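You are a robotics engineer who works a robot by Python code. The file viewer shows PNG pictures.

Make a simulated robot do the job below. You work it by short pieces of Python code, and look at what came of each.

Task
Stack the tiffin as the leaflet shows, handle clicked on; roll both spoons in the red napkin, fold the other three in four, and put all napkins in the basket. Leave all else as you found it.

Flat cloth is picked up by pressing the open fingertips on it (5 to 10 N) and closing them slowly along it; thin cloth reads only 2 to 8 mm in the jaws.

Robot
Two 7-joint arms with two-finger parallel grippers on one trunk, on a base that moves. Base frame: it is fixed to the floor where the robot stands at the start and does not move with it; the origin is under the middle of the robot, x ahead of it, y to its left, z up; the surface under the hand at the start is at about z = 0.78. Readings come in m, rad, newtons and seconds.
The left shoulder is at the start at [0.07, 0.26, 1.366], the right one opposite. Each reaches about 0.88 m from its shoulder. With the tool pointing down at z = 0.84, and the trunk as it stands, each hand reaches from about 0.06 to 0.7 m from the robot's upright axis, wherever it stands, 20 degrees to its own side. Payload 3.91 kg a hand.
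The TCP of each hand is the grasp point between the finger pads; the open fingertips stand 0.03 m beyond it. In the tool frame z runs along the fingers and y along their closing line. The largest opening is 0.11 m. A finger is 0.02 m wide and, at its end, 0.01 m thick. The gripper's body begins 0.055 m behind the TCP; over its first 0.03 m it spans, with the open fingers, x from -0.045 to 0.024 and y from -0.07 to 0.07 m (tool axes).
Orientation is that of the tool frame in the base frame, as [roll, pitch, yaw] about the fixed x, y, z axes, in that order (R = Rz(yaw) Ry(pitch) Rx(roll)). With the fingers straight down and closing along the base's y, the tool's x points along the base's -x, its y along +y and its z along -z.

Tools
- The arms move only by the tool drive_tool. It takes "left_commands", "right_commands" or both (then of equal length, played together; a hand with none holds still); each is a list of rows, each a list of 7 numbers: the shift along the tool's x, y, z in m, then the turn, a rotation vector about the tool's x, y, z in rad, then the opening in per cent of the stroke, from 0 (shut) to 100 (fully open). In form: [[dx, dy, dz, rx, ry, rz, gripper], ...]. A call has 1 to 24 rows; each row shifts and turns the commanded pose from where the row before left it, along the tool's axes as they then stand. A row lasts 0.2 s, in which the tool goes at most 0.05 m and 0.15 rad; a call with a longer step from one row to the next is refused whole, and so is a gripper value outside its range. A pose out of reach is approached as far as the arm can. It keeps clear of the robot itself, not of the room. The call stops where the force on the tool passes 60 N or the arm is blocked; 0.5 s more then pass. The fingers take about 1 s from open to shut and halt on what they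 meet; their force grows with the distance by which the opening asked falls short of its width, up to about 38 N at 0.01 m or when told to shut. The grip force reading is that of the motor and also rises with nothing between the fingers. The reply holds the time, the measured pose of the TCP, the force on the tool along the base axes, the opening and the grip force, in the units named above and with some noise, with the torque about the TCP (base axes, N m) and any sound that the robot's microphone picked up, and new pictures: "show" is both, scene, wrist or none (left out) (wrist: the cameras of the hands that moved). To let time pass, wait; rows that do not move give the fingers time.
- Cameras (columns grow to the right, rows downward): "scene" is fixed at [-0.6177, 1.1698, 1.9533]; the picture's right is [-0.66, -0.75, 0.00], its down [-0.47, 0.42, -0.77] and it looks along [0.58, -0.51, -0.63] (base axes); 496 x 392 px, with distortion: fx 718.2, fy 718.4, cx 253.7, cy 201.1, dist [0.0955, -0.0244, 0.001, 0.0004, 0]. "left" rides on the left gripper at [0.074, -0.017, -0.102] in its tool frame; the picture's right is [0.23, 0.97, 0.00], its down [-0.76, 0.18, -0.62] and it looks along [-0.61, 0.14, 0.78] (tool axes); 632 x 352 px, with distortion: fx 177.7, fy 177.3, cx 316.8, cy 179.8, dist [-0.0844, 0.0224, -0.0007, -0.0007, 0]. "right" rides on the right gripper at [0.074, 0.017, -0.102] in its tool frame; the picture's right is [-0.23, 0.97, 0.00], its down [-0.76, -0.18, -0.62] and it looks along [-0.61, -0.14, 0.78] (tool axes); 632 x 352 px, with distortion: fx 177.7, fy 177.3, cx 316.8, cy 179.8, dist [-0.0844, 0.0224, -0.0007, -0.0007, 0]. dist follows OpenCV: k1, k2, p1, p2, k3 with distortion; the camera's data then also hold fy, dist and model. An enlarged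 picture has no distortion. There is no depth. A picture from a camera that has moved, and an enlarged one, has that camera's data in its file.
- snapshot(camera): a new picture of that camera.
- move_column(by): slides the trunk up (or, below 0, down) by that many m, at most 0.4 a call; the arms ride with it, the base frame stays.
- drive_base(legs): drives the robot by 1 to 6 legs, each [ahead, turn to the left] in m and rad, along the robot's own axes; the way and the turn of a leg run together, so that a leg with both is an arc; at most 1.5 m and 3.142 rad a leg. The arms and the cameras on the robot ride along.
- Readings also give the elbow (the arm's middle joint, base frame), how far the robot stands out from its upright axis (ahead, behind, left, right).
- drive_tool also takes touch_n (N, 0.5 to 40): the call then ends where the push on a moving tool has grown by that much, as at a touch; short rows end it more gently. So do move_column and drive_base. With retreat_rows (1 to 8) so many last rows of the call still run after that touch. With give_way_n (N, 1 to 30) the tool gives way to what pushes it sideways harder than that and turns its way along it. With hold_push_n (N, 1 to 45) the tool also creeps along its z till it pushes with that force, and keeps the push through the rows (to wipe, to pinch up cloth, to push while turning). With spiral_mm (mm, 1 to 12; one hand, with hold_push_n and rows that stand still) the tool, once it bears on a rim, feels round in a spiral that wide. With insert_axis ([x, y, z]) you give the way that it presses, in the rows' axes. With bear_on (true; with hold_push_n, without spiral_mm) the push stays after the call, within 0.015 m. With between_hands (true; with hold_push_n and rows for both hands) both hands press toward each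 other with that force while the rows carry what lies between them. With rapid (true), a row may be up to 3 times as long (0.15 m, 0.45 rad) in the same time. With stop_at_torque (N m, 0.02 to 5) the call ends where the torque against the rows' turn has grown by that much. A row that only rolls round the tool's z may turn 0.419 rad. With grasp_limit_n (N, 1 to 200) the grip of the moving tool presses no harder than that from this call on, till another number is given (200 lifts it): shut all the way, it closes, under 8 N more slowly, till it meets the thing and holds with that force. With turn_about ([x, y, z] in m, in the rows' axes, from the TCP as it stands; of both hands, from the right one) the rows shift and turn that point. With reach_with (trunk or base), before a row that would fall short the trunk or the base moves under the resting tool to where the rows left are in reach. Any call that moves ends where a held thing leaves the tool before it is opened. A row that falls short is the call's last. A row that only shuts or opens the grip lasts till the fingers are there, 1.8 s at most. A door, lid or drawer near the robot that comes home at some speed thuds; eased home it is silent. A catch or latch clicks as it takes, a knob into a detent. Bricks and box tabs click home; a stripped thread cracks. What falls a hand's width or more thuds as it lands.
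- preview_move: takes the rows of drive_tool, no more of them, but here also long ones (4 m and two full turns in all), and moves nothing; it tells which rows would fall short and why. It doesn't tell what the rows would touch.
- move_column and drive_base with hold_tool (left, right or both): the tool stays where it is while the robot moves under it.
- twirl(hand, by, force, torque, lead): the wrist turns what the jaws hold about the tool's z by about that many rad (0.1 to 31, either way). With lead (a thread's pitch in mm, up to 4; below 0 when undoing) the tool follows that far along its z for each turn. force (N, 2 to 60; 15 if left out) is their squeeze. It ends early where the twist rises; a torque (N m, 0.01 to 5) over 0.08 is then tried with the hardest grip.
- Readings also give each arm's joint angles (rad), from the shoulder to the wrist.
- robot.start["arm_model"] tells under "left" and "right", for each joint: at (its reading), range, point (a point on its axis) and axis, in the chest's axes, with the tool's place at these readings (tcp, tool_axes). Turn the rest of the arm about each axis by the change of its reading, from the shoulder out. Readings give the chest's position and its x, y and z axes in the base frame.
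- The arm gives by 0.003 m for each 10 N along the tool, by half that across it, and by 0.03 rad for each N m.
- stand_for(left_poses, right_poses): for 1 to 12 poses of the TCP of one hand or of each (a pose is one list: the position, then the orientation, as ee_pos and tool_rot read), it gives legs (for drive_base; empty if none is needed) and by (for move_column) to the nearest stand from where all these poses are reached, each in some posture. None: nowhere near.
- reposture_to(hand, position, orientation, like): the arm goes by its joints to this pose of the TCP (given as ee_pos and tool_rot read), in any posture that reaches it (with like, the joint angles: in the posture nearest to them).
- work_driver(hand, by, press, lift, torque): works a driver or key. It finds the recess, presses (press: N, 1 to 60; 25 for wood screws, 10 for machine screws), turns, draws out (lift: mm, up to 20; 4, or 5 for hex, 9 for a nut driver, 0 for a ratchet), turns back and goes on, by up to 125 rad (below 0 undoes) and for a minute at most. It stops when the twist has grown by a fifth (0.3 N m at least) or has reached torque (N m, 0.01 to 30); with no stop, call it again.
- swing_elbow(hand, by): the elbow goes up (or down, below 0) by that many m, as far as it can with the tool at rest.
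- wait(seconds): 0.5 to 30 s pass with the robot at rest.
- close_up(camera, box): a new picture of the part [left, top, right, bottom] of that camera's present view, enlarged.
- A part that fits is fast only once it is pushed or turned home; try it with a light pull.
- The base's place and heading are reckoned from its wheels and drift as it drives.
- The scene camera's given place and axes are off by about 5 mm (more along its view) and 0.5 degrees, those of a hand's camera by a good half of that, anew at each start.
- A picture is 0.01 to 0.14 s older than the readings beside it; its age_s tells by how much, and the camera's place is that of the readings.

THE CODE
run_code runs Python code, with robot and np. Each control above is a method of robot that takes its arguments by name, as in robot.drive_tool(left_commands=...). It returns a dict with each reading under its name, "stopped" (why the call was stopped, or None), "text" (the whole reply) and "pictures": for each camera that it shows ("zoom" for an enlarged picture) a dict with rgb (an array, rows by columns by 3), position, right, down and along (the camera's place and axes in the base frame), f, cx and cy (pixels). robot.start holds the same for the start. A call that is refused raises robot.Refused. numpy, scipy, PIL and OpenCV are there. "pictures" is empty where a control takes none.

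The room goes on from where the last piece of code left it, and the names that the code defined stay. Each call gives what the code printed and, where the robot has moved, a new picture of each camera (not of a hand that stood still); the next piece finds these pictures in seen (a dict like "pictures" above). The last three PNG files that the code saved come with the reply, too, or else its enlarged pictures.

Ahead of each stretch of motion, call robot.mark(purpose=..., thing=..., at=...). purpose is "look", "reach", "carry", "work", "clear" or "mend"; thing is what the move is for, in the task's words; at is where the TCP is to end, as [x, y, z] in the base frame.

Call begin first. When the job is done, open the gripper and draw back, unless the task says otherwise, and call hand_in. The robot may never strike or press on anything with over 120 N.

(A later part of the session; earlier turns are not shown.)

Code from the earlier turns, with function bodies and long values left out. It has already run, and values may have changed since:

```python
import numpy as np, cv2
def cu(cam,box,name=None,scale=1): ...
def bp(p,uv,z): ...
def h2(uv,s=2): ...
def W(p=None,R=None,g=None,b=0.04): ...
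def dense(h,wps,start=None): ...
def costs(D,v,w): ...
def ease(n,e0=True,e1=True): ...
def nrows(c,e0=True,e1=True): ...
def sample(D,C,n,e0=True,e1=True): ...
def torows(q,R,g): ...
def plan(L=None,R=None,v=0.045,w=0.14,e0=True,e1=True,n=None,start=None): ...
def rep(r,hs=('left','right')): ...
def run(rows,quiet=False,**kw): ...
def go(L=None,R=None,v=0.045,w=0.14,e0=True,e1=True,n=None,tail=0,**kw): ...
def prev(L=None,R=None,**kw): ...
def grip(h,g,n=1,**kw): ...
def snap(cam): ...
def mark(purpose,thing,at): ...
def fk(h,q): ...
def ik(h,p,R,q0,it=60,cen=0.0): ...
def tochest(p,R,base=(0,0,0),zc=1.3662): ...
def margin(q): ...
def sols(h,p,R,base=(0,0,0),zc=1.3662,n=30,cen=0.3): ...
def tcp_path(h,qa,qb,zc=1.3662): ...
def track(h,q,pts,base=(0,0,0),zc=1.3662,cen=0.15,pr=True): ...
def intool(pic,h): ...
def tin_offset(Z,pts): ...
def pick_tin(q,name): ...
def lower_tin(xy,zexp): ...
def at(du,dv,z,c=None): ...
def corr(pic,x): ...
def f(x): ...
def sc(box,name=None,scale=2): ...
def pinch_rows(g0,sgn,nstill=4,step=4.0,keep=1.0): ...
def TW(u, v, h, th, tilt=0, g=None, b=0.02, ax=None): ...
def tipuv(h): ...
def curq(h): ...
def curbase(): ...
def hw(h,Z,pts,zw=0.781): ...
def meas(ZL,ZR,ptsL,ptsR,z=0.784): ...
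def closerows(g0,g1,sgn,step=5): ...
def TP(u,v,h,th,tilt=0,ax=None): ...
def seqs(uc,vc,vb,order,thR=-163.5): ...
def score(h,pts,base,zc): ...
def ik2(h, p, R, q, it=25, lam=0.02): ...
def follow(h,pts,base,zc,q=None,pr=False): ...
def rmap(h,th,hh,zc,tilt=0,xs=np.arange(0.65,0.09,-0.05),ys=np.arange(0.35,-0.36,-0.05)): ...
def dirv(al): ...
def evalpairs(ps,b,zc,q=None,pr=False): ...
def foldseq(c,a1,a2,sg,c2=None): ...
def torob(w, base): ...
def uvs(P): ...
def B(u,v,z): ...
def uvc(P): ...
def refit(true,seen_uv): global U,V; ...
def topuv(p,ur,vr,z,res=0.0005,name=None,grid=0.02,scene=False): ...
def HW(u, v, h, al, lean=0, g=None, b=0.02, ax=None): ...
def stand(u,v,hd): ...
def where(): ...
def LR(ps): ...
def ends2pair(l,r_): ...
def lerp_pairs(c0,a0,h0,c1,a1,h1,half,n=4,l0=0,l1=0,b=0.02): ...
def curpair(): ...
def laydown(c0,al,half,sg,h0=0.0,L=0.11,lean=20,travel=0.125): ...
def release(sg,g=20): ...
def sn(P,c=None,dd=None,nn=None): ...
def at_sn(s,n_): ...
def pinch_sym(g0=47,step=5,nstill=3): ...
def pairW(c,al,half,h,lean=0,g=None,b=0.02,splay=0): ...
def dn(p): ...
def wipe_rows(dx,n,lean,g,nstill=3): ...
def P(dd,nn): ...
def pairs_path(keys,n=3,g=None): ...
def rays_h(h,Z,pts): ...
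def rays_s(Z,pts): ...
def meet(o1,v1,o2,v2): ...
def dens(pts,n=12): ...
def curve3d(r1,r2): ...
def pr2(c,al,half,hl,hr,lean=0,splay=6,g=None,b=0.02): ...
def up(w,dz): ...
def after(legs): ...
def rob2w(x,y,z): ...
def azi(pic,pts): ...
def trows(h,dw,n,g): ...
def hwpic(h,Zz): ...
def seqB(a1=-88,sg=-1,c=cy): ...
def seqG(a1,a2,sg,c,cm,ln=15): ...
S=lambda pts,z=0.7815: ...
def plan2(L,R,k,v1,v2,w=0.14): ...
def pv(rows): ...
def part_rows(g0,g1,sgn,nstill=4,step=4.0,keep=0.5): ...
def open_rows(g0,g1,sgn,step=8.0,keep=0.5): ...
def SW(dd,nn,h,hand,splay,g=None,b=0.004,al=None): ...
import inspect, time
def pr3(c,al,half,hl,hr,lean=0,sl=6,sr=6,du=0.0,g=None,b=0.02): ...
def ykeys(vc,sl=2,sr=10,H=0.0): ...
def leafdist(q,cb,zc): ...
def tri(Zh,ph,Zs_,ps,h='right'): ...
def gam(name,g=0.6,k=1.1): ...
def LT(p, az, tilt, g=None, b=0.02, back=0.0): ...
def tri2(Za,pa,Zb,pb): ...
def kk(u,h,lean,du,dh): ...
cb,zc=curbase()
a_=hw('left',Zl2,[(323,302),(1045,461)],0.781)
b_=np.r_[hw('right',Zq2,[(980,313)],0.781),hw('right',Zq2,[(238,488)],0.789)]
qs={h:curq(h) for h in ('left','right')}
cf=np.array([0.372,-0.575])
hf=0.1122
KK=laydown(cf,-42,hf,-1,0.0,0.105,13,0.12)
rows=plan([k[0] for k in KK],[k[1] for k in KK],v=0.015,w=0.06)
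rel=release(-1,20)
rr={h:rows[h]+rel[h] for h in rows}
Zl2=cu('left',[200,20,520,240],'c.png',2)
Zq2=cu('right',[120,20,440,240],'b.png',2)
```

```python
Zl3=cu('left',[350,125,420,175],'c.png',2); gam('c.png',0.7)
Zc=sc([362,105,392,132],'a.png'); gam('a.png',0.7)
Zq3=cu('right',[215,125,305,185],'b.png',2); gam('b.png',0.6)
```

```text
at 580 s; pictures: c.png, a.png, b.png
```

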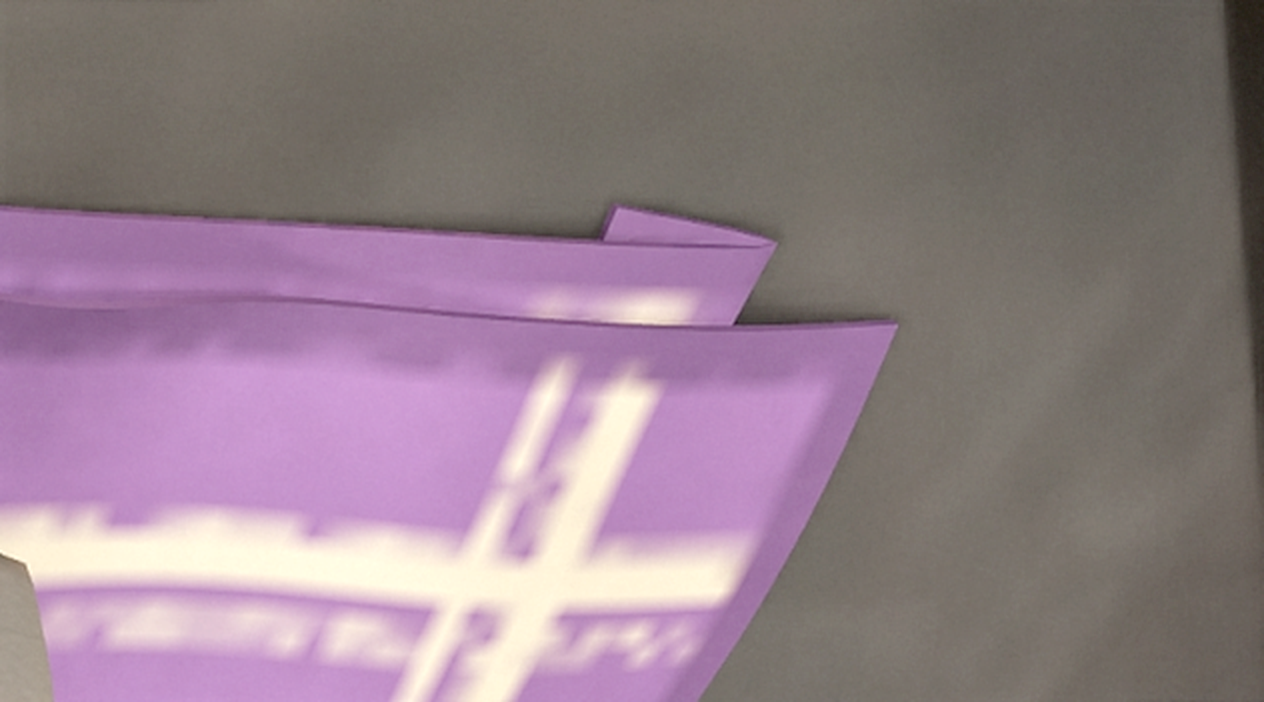

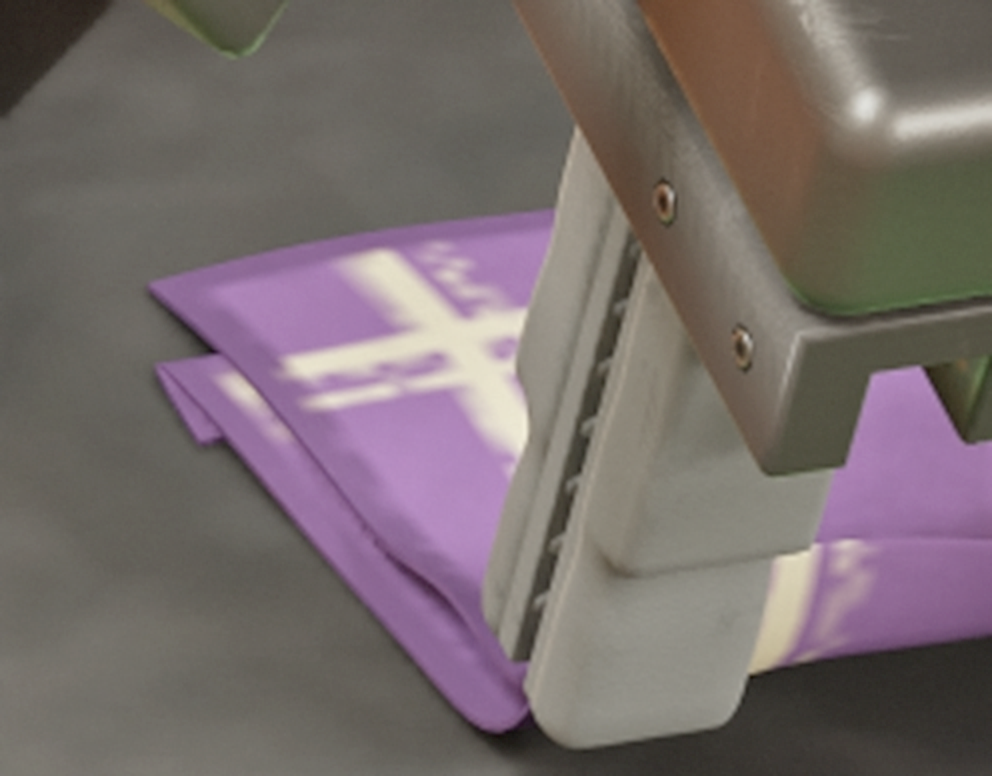

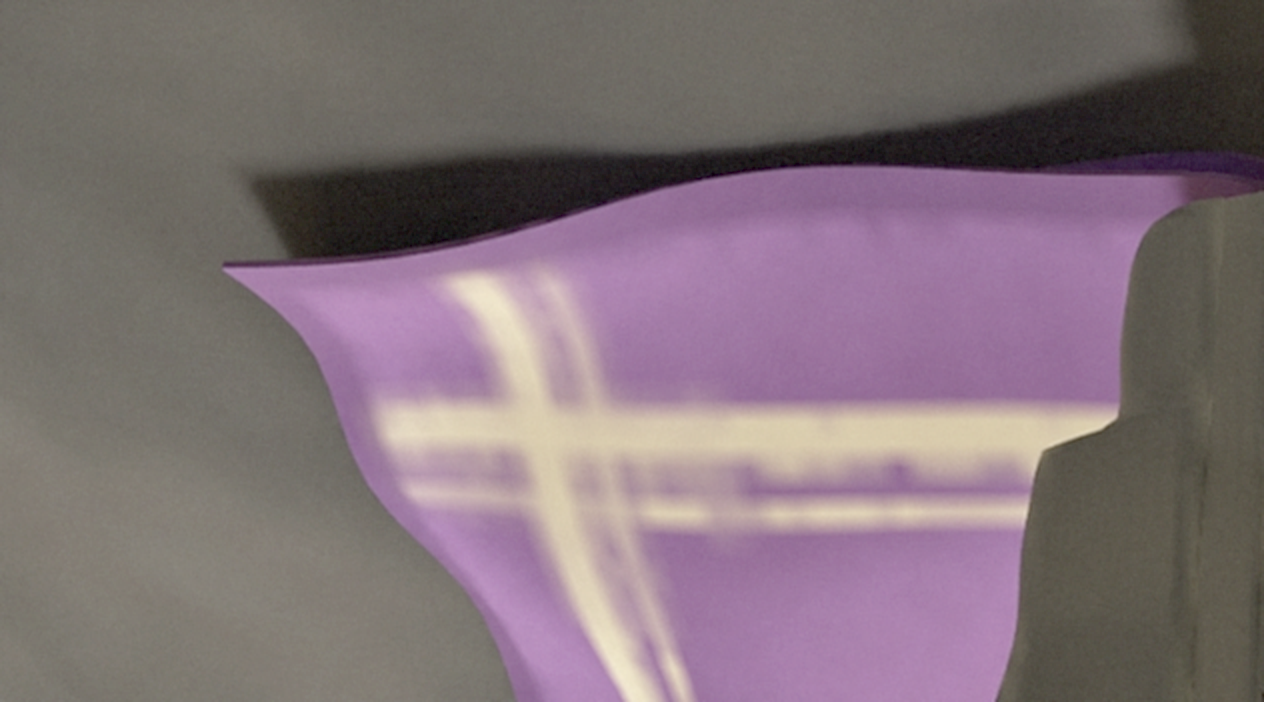

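```python
dd_=-dirv(-42)
def fk_(s,h,ln=0,half=None): return pairW(cf+s*dd_,-42,half or hf,h,-ln,g=0)
KK=[fk_(0.095,0.07,6),fk_(0.05,0.118,0),fk_(-0.010,0.116,0,0.113)]
rows=plan([k[0] for k in KK],[k[1] for k in KK],v=0.02,w=0.08)
if pv(rows):
    mark('mend','purple napkin',KK[-1][0]['p']); r=run(rows)
time.sleep(0.7)
Zp=sc([355,55,450,125],'a.png'); gam('a.png',0.7)
Zl2=cu('left',[250,80,390,200],'c.png',2); gam('c.png',0.7)
Zq2=cu('right',[250,80,390,200],'b.png',2); gam('b.png',0.6)
```

```text
12 rows; every row is in reach
t 582.8 stopped: None
  left [ 0.5606 -0.3537  0.9267] th 65.2 zax [ 0.011 -0.002 -1.   ] F [0.0, 0.7, 0.2] M [-0.08, -0.03, 0.01] w 0.0022 gf 19.8 q [1.597, -0.241, -2.149, 1.066, -1.051, 0.281, 0.672] el [0.391, -0.211, 1.291]
  right [ 0.4675 -0.5581  0.9266] th -114.8 zax [ 0.003  0.002 -1.   ] F [0.1, 0.0, -0.4] M [-0.01, 0.0, -0.03] w 0.0022 gf 11.6 q [1.648, 0.483, -2.147, 2.117, -1.065, -0.215, 2.265] el [0.528, -0.752, 1.309]
  TEXT: left joints allow a turn about the tool's z of: [4.014, -2.618] | right joints allow a turn about the tool's z of: [0.698, -5.236] | stops so far: 1
at 584 s; pictures: scene, right, left, a.png, c.png, b.png
```

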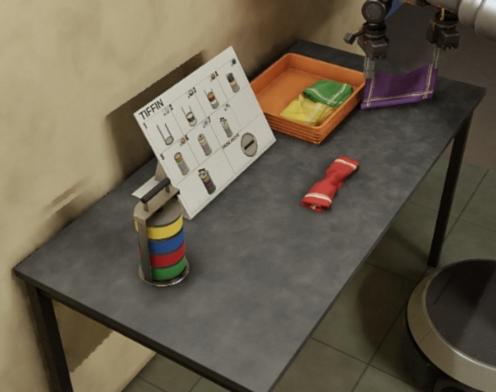

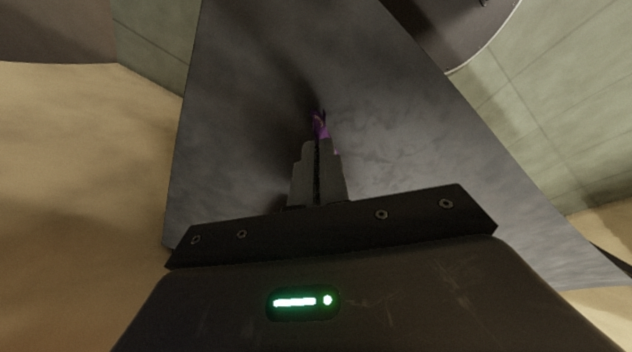

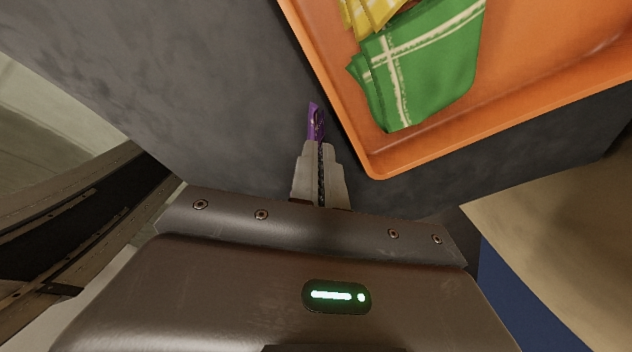

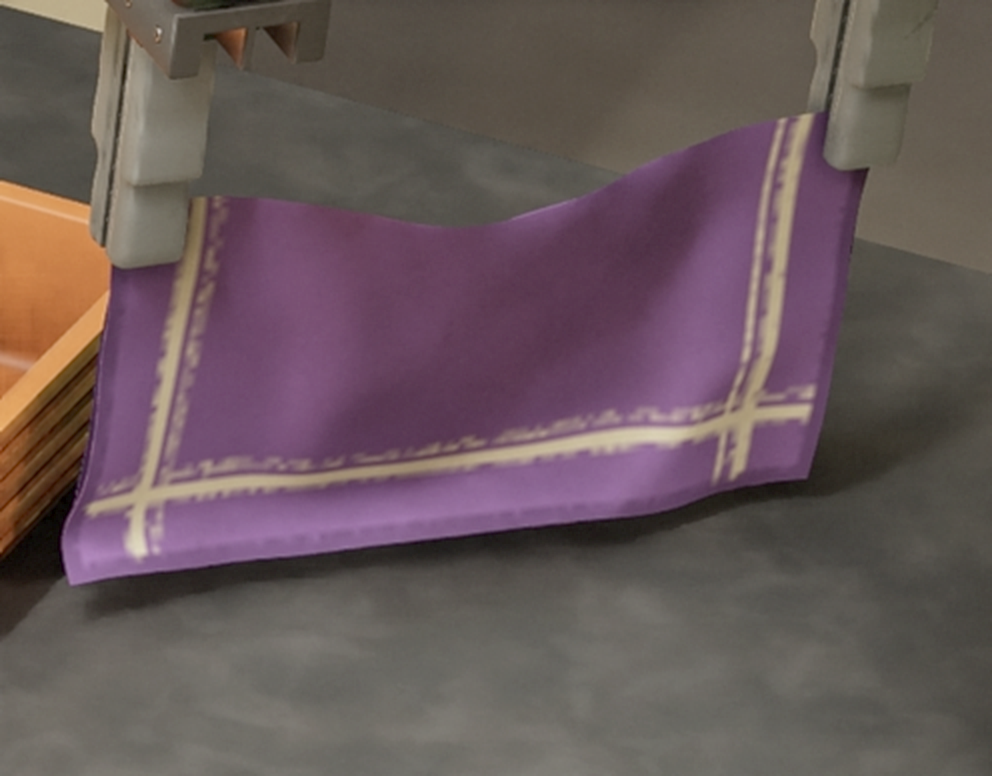

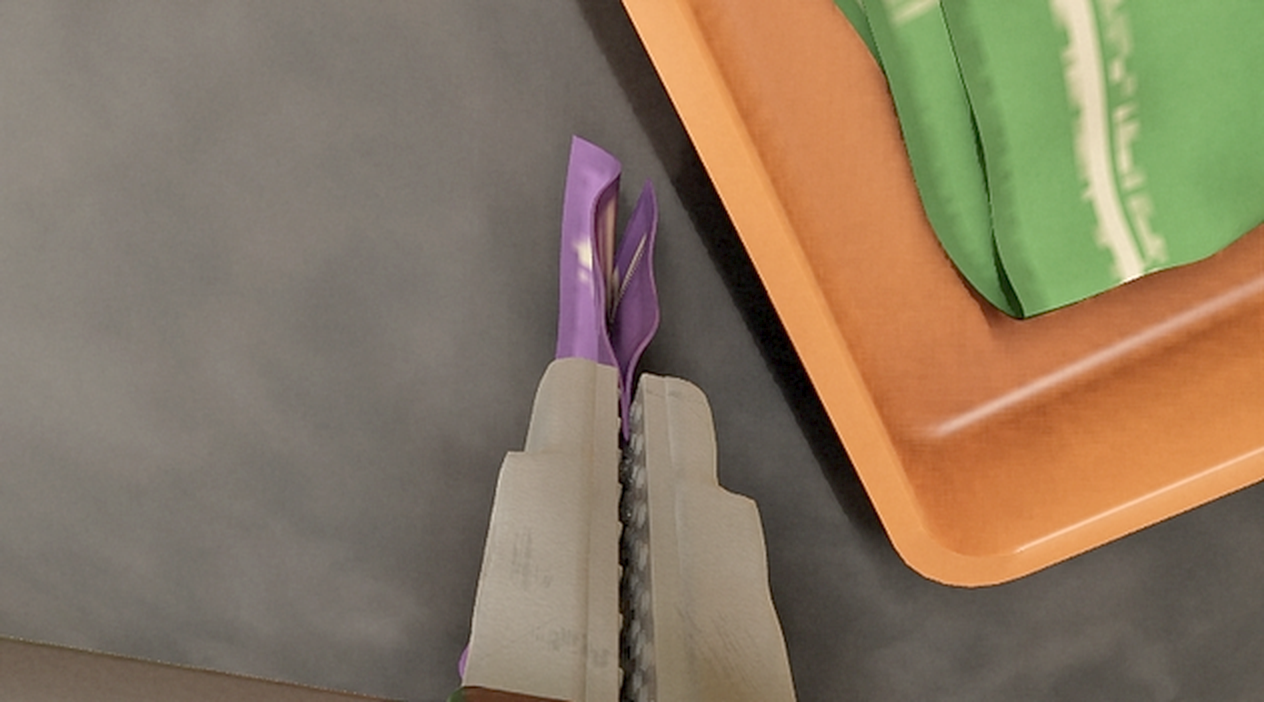

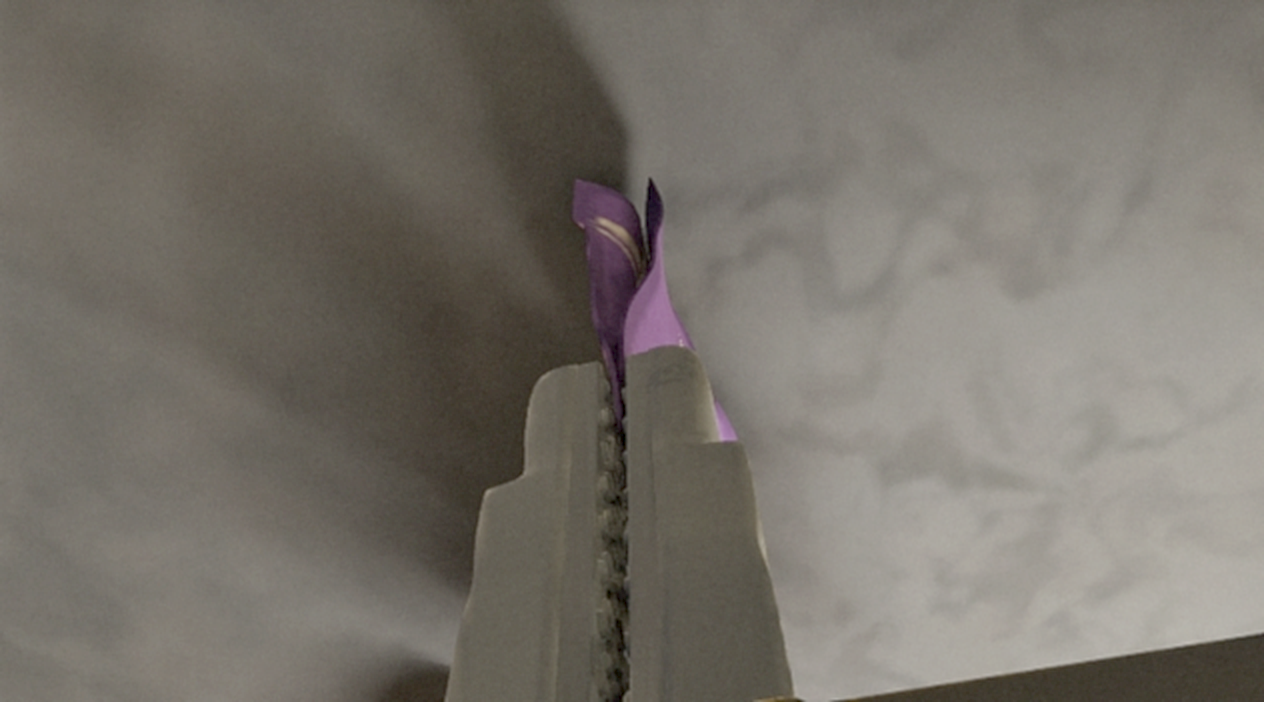

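```python
hf=0.1142
keys=[((0.27,-0.535),-24,hf,0.126,8),((0.16,-0.50),-6,hf,0.122,20),((0.132,-0.495),-3,hf,0.105,24),((0.14,-0.495),-3,hf,0.086,24),((0.21,-0.503),-10,hf,0.084,20),((0.272,-0.525),-29,hf,0.080,14),((0.315,-0.548),-39,hf,0.054,12),((0.350,-0.577),-42,hf,0.016,14)]
KK=[pairW(*k,g=0) for k in keys]
cb,zc=curbase(); qs={h:curq(h) for h in ('left','right')}
print(evalpairs(KK,cb,zc,qs))
PA=pairs_path([((0.379,-0.582),-42,0.113,0.116,0)]+keys[:4],2,0); PB=pairs_path(keys[3:],2,0)
rowsA=plan([k[0] for k in PA],[k[1] for k in PA],v=0.032,w=0.1); pv(rowsA)
print(evalpairs([pairW((0.318,-0.548),48,0.053,0.002,0,splay=4),pairW((0.318,-0.548),48,0.053,0.12,0,splay=6)],cb,zc,qs,True))
```

```text
[[ 0.34  0.4   0.38  0.44  0.44  0.29  0.14 -0.4 ]
 [ 0.21  0.18  0.22  0.29  0.38  0.36  0.46  0.49]]
13 rows; every row is in reach
left [ 0.277 -0.511  0.812] [ 1.27 -0.19 -2.03  1.51 -1.11 -0.33  2.56] e 0.0000 el [ 0.42  0.16 -0.12]
left [ 0.276 -0.51   0.93 ] [ 1.56 -0.18 -1.96  1.81 -1.16 -0.2   2.83] e 0.0001 el [ 0.44  0.16 -0.02]
right [ 0.359 -0.585  0.812] [ 1.38  0.25 -2.12  1.57 -0.95 -0.13  0.45] e 0.0000 el [ 0.43 -0.33 -0.09]
right [ 0.36  -0.586  0.93 ] [ 1.63  0.3  -2.08  1.81 -1.02  0.03  0.61] e 0.0000 el [ 0.44 -0.35  0.01]
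[[0.21 0.17]
 [0.45 0.45]]
at 584 s; pictures: scene
```

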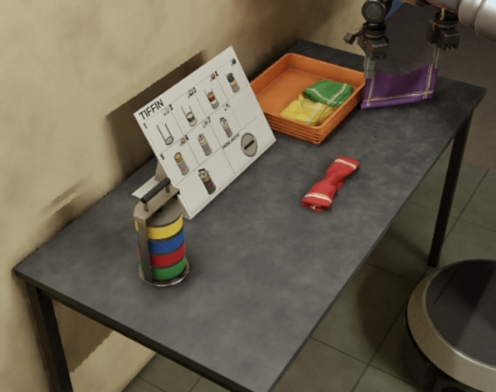

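```python
dv=0.075
keys=[((0.27,-0.505),-24,hf,0.126,8),((0.16,-0.435),-6,hf,0.122,20),((0.132,-0.495+dv),-3,hf,0.105,24),((0.14,-0.495+dv),-3,hf,0.086,24),((0.21,-0.503+dv),-10,hf,0.084,20),((0.270,-0.525+dv),-29,hf,0.080,14),((0.312,-0.548+dv),-39,hf,0.054,12),((0.347,-0.577+dv),-42,hf,0.016,13)]
KK=[pairW(*k,g=0) for k in keys]+[pairW((0.366,-0.594+dv),-42,hf,0.04,10)]
print(evalpairs(KK,cb,zc,qs))
print(evalpairs([pairW((0.315,-0.548+dv),48,0.053,0.002,0,splay=4),pairW((0.315,-0.548+dv),48,0.053,0.12,0,splay=6)],cb,zc,qs,True))
PA=pairs_path([((0.379,-0.582),-42,0.113,0.116,0)]+keys[:4],2,0); PB=pairs_path(keys[3:],2,0)
rowsA=plan([k[0] for k in PA],[k[1] for k in PA],v=0.032,w=0.1); pv(rowsA)
rowsAB=plan([k[0] for k in PA+PB],[k[1] for k in PA+PB],n=24); pv(rowsAB)
```

```text
[[0.42 0.28 0.25 0.32 0.42 0.38 0.35 0.14 0.13]
 [0.24 0.26 0.32 0.39 0.45 0.42 0.49 0.46 0.46]]
left [ 0.274 -0.436  0.812] [ 1.31 -0.01 -2.09  1.73 -1.06 -0.4   2.58] e 0.0000 el [ 0.43  0.23 -0.11]
left [ 0.273 -0.435  0.93 ] [ 1.61 -0.02 -2.04  2.03 -1.1  -0.27  2.86] e 0.0001 el [ 0.45  0.22 -0.  ]
right [ 0.356 -0.51   0.812] [ 1.37  0.06 -2.12  1.47 -0.96 -0.09  0.55] e 0.0000 el [ 0.44 -0.26 -0.09]
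right [ 0.357 -0.511  0.93 ] [ 1.62  0.12 -2.06  1.72 -1.02  0.06  0.72] e 0.0000 el [ 0.45 -0.28  0.01]
[[0.39 0.14]
 [0.45 0.45]]
14 rows; every row is in reach
24 rows; every row is in reach
at 584 s; pictures: scene
```

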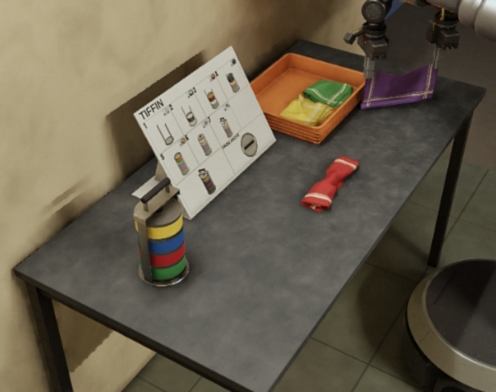

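```python
mark('work','purple napkin',KK[-2][0]['p'])
r=run(rowsA,quiet=True)
if not r['stopped']:
    rowsB=plan([k[0] for k in PB],[k[1] for k in PB],v=0.02,w=0.07)
    if pv(rowsB): r=run(rowsB)
Zp=sc([345,75,465,170],'a.png')
Zl2=cu('left',[140,40,440,240],'c.png',2); gam('c.png',0.7)
Zq2=cu('right',[200,40,500,240],'b.png',2); gam('b.png',0.6)
```

```text
18 rows; every row is in reach
t 592.1 stopped: None
  left [ 0.5141 -0.2886  0.8247] th 65.4 zax [-0.204  0.088 -0.975] F [-0.3, 0.7, 0.0] M [-0.09, -0.03, 0.04] w 0.0022 gf 20.0 q [1.351, -0.258, -2.25, 0.766, -1.178, 0.368, 0.412] el [0.378, -0.219, 1.202]
  right [ 0.4182 -0.4963  0.825 ] th -114.6 zax [-0.203  0.097 -0.974] F [0.5, 0.1, -0.1] M [0.0, 0.07, -0.01] w 0.0022 gf 11.8 q [1.365, 0.377, -2.119, 1.847, -0.885, -0.154, 2.096] el [0.521, -0.714, 1.209]
  TEXT: left joints allow a turn about the tool's z of: [3.665, -2.967] | right joints allow a turn about the tool's z of: [0.873, -5.236] | stops so far: 1
at 592 s; pictures: scene, right, left, a.png, c.png, b.png
```

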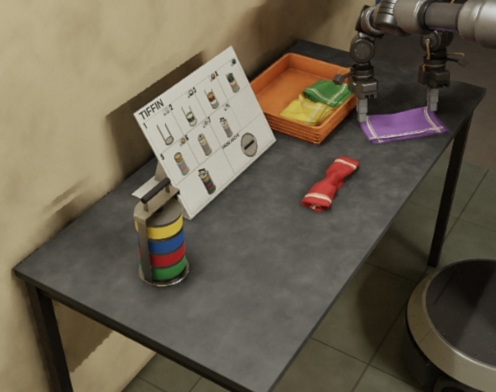

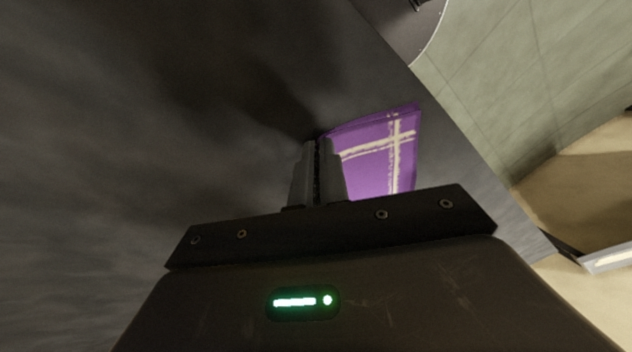

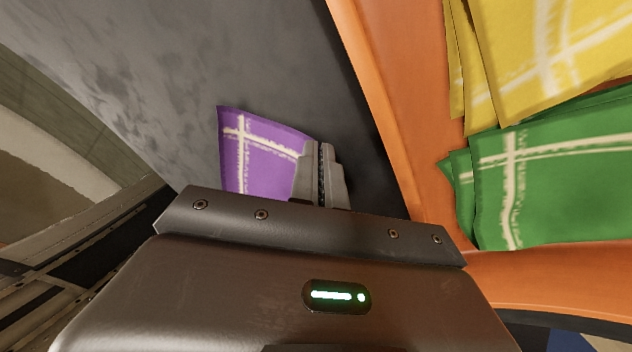

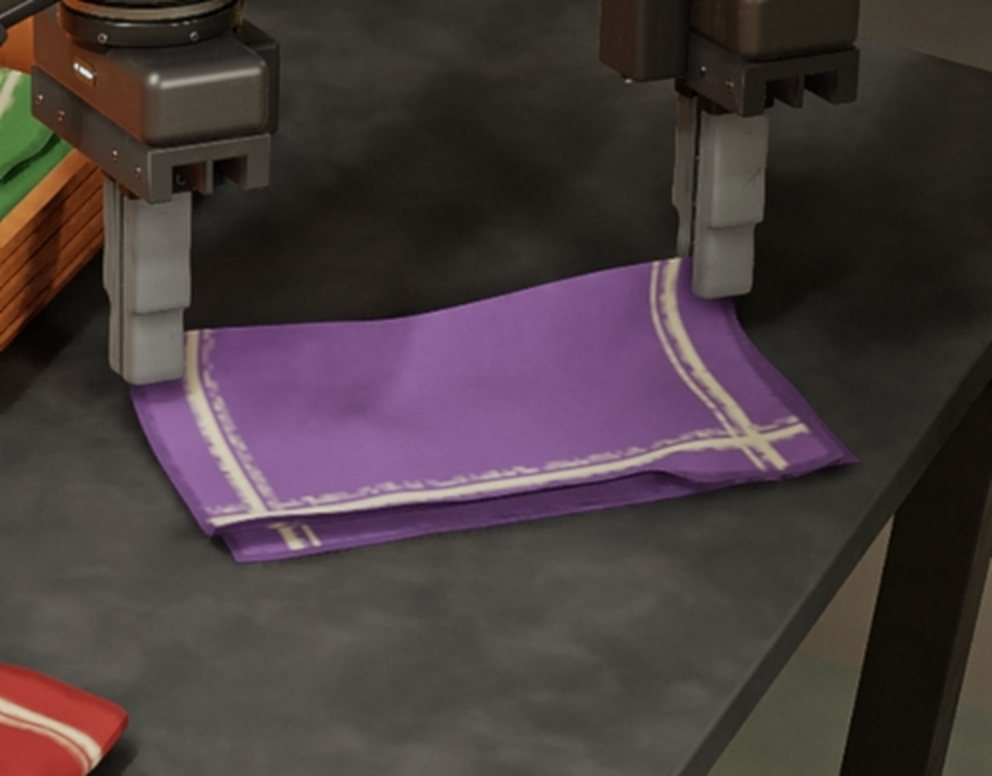

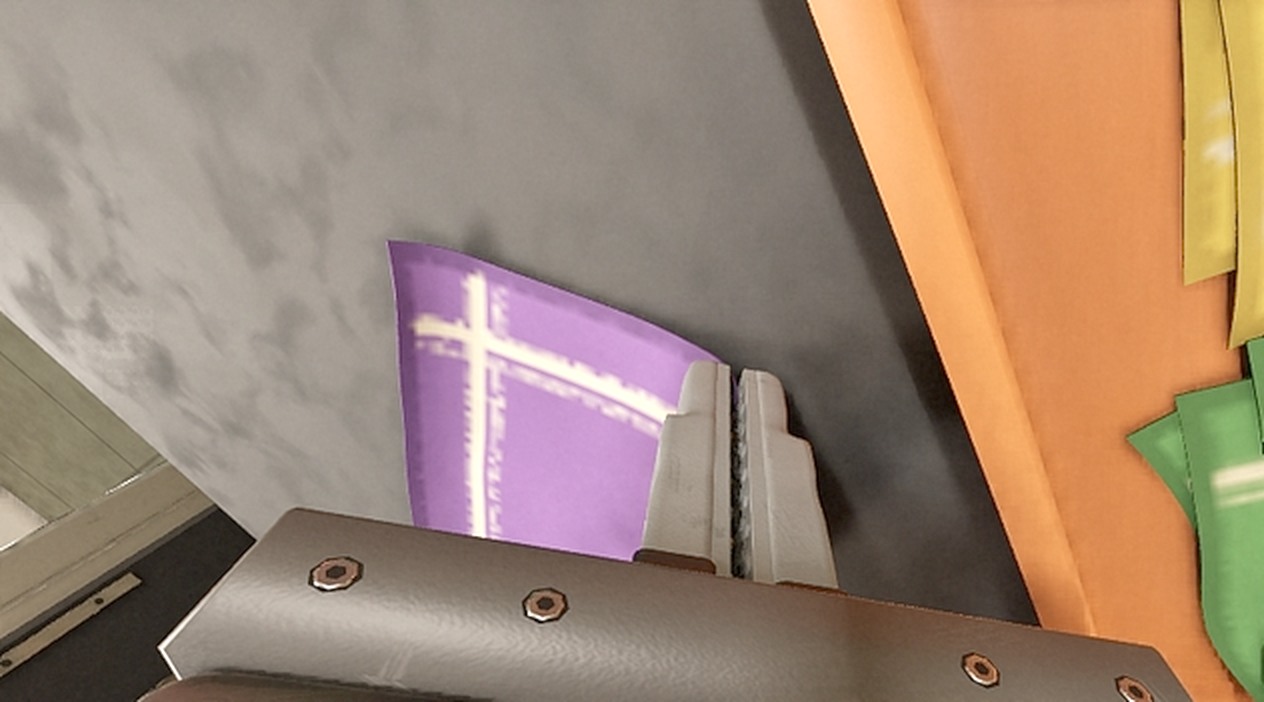

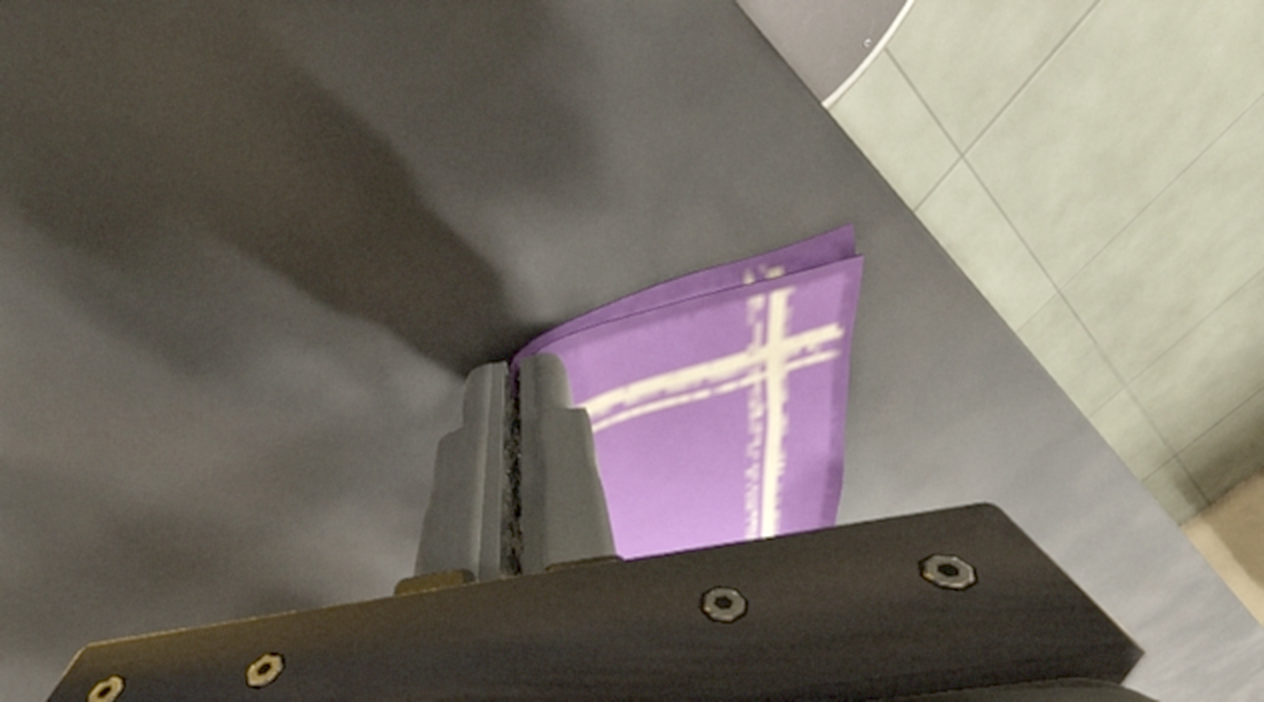

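```python
def pg(c,al,half,h,ln,gl,gr,sp=0):
    a,b=pairW(c,al,half,h,ln,None,0.02,sp); a['g']=gl; b['g']=gr; return a,b
KK=[pg((0.365,-0.519),-42,0.116,0.042,9,20,20),pg((0.352,-0.505),-30,0.108,0.065,3,30,30),pg((0.335,-0.49),-5,0.09,0.065,0,55,47),pg((0.322,-0.478),22,0.075,0.055,0,80,47,2),pg((0.316,-0.473),48,0.066,0.042,0,92,47,3)]
print(evalpairs(KK,cb,zc,{h:curq(h) for h in ('left','right')}))
mark('clear','purple napkin',KK[0][0]['p'])
r=run(release(+1,20),quiet=True)
rows=plan([k[0] for k in KK],[k[1] for k in KK],v=0.025,w=0.13)
if pv(rows):
    mark('reach','purple napkin',KK[-1][0]['p']); r=run(rows)
Zp=sc([345,75,465,170],'a.png')
Zl2=cu('left',[120,30,520,240],'c.png',2); gam('c.png',0.7)
Zq2=cu('right',[120,30,520,240],'b.png',2); gam('b.png',0.6)
```

```text
[[0.16 0.38 0.44 0.44 0.29]
 [0.45 0.44 0.43 0.45 0.45]]
16 rows; every row is in reach
t 597.0 stopped: None
  left [ 0.3608 -0.3423  0.8521] th 155.2 zax [ 0.049 -0.022 -0.999] F [0.0, 0.6, 0.0] M [-0.07, -0.01, 0.01] w 0.1012 gf 0.0 q [1.314, 0.035, -1.958, 1.852, -1.232, -0.401, 2.667] el [0.366, -0.115, 1.192]
  right [ 0.4837 -0.3988  0.8519] th -25.2 zax [-0.05   0.022 -0.999] F [0.3, -0.3, -0.2] M [0.03, 0.02, -0.03] w 0.05 gf 0.1 q [1.51, 0.052, -2.203, 1.562, -0.904, -0.01, 0.653] el [0.514, -0.592, 1.258]
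  TEXT: left joints allow a turn about the tool's z of: [5.76, -0.349] | right joints allow a turn about the tool's z of: [2.618, -3.84] | stops so far: 1
at 597 s; pictures: scene, right, left, a.png, c.png, b.png
```

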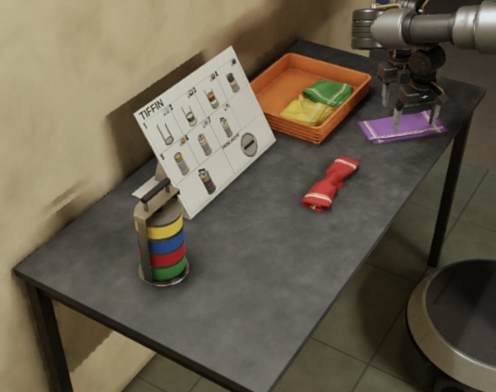

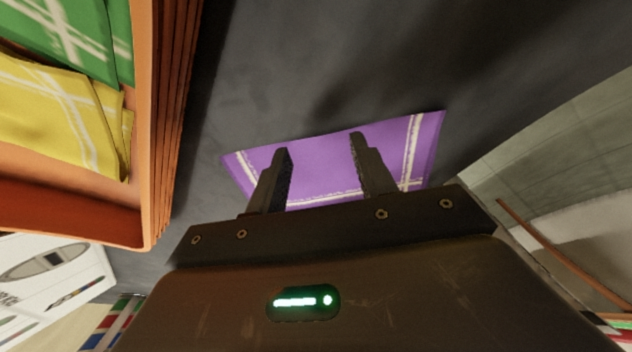

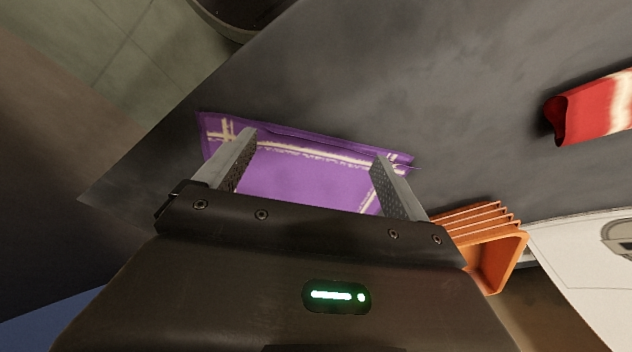

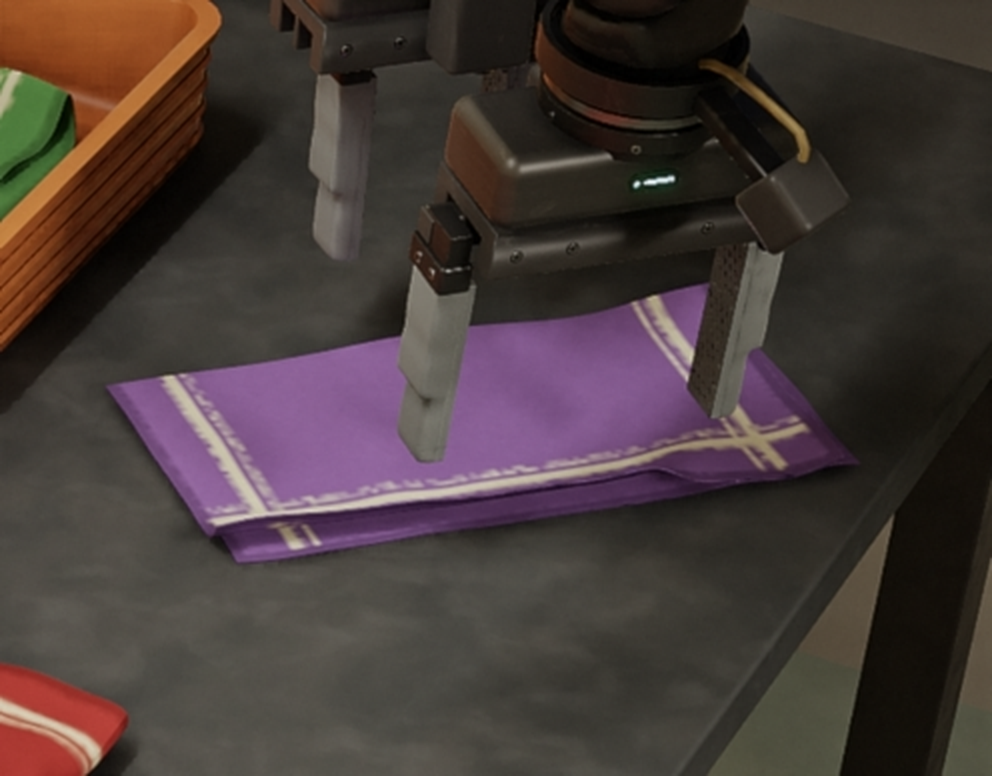

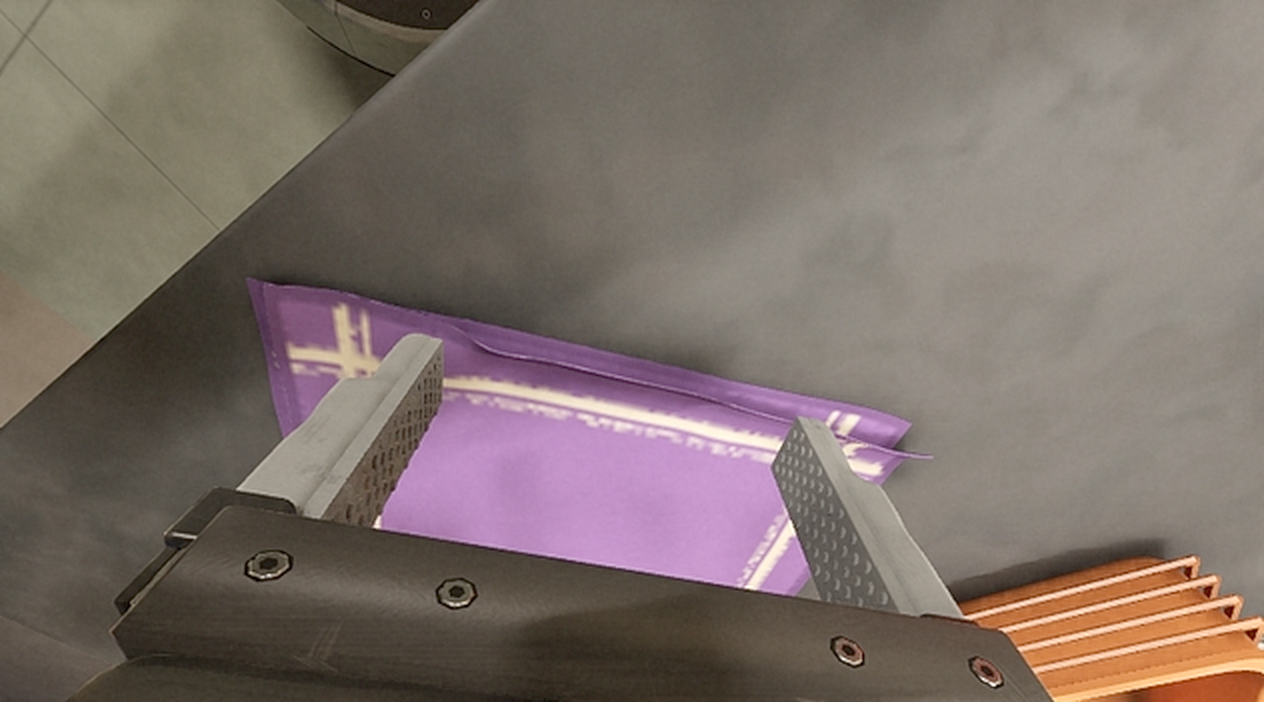

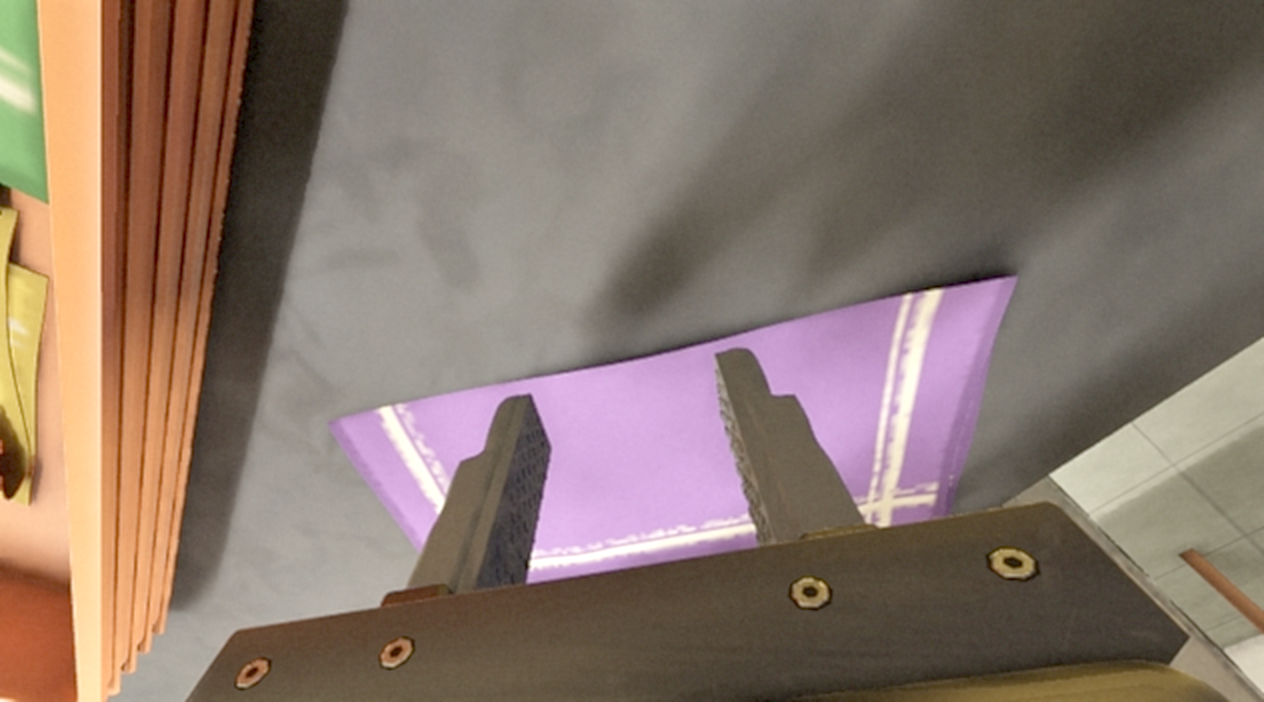

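```python
fo=hw('right',Zq2,[(329,424),(1019,276),(650,356)],0.783); op=hw('left',Zl2,[(246,277),(912,423),(600,358)],0.781)
print(fo,op,np.linalg.norm(fo[0]-fo[1]),np.linalg.norm(op[0]-op[1]))
print(uvs(bp(Zp,h2([(106,386),(239,561),(860,463)]),0.782)).round(4))
cfo=(fo[0]+fo[1])[:2]/2; cop=(op[0]+op[1])[:2]/2
print(cfo,cop,np.degrees(np.arctan2(*(fo[0]-fo[1])[[1,0]])),np.degrees(np.arctan2(*(op[1]-op[0])[[1,0]])),np.degrees(np.arctan2(*(cop-cfo)[[1,0]]))-90,np.linalg.norm(cop-cfo))
```

```text
[[ 0.4416 -0.4264  0.783 ]
 [ 0.2766 -0.6058  0.783 ]
 [ 0.3569 -0.518   0.783 ]] [[ 0.1887 -0.5237  0.781 ]
 [ 0.3482 -0.3455  0.781 ]
 [ 0.2674 -0.4378  0.781 ]] 0.2437787893966161 0.23906016988430648
[[ 0.4409 -0.4274  0.782 ]
 [ 0.3515 -0.3487  0.782 ]
 [ 0.187  -0.527   0.782 ]]
[ 0.3591 -0.5161] [ 0.2685 -0.4346] 47.38612890031269 48.1646093595702 48.05368390361397 0.12187507887846584
at 597 s; pictures: none, as the robot has not moved
```

```python
c0=cop.copy(); a3=48
d=np.array([-np.sin(np.radians(a3)),np.cos(np.radians(a3))]); n_=dirv(a3)
print(dn(fo),dn(op))
R=[SW(-0.1165,0.0,0.02,'right',0,47,0.006),SW(-0.1165,0.0,0.003,'right',0,47)]
L=[SW(0.003,0.0,0.035,'left',3,92)]
rows=plan(L,R,v=0.011,w=0.05)
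if pv(rows):
    mark('reach','purple napkin',R[-1]['p']); r=run(rows,quiet=True)
    mark('work','purple napkin',R[-1]['p'])
    r=run({'right':pinch_rows(47,-1,3,keep=0.5)},hold_push_n=6.5)
Zp=sc([345,75,465,170],'a.png')
Zl2=cu('left',[120,30,520,240],'c.png',2); gam('c.png',0.7)
Zq2=cu('right',[120,30,520,240],'b.png',2); gam('b.png',0.6)
print(dn(tipuv('right')),tipuv('right'))
```

```text
[[-0.1232  0.122 ]
 [-0.1206 -0.1218]
 [-0.1215 -0.0028]] [[-0.0003 -0.1195]
 [ 0.0003  0.1195]
 [-0.0013 -0.0031]]
6 rows; every row is in reach
t 602.1 stopped: None
  right [ 0.4757 -0.3873  0.8114] th -24.9 zax [-0.004  0.    -1.   ] F [-0.1, -1.0, 5.5] M [0.0, 0.08, -0.01] w 0.0018 gf 10.1 q [1.398, 0.002, -2.178, 1.454, -0.948, -0.099, 0.611] el [0.502, -0.575, 1.216]
  TEXT: right joints allow a turn about the tool's z of: [2.618, -1.047] | stops so far: 1
[[-0.1167  0.011 ]] [ 0.3625 -0.5045  0.0014]
at 602 s; pictures: scene, right, left, a.png, c.png, b.png
```

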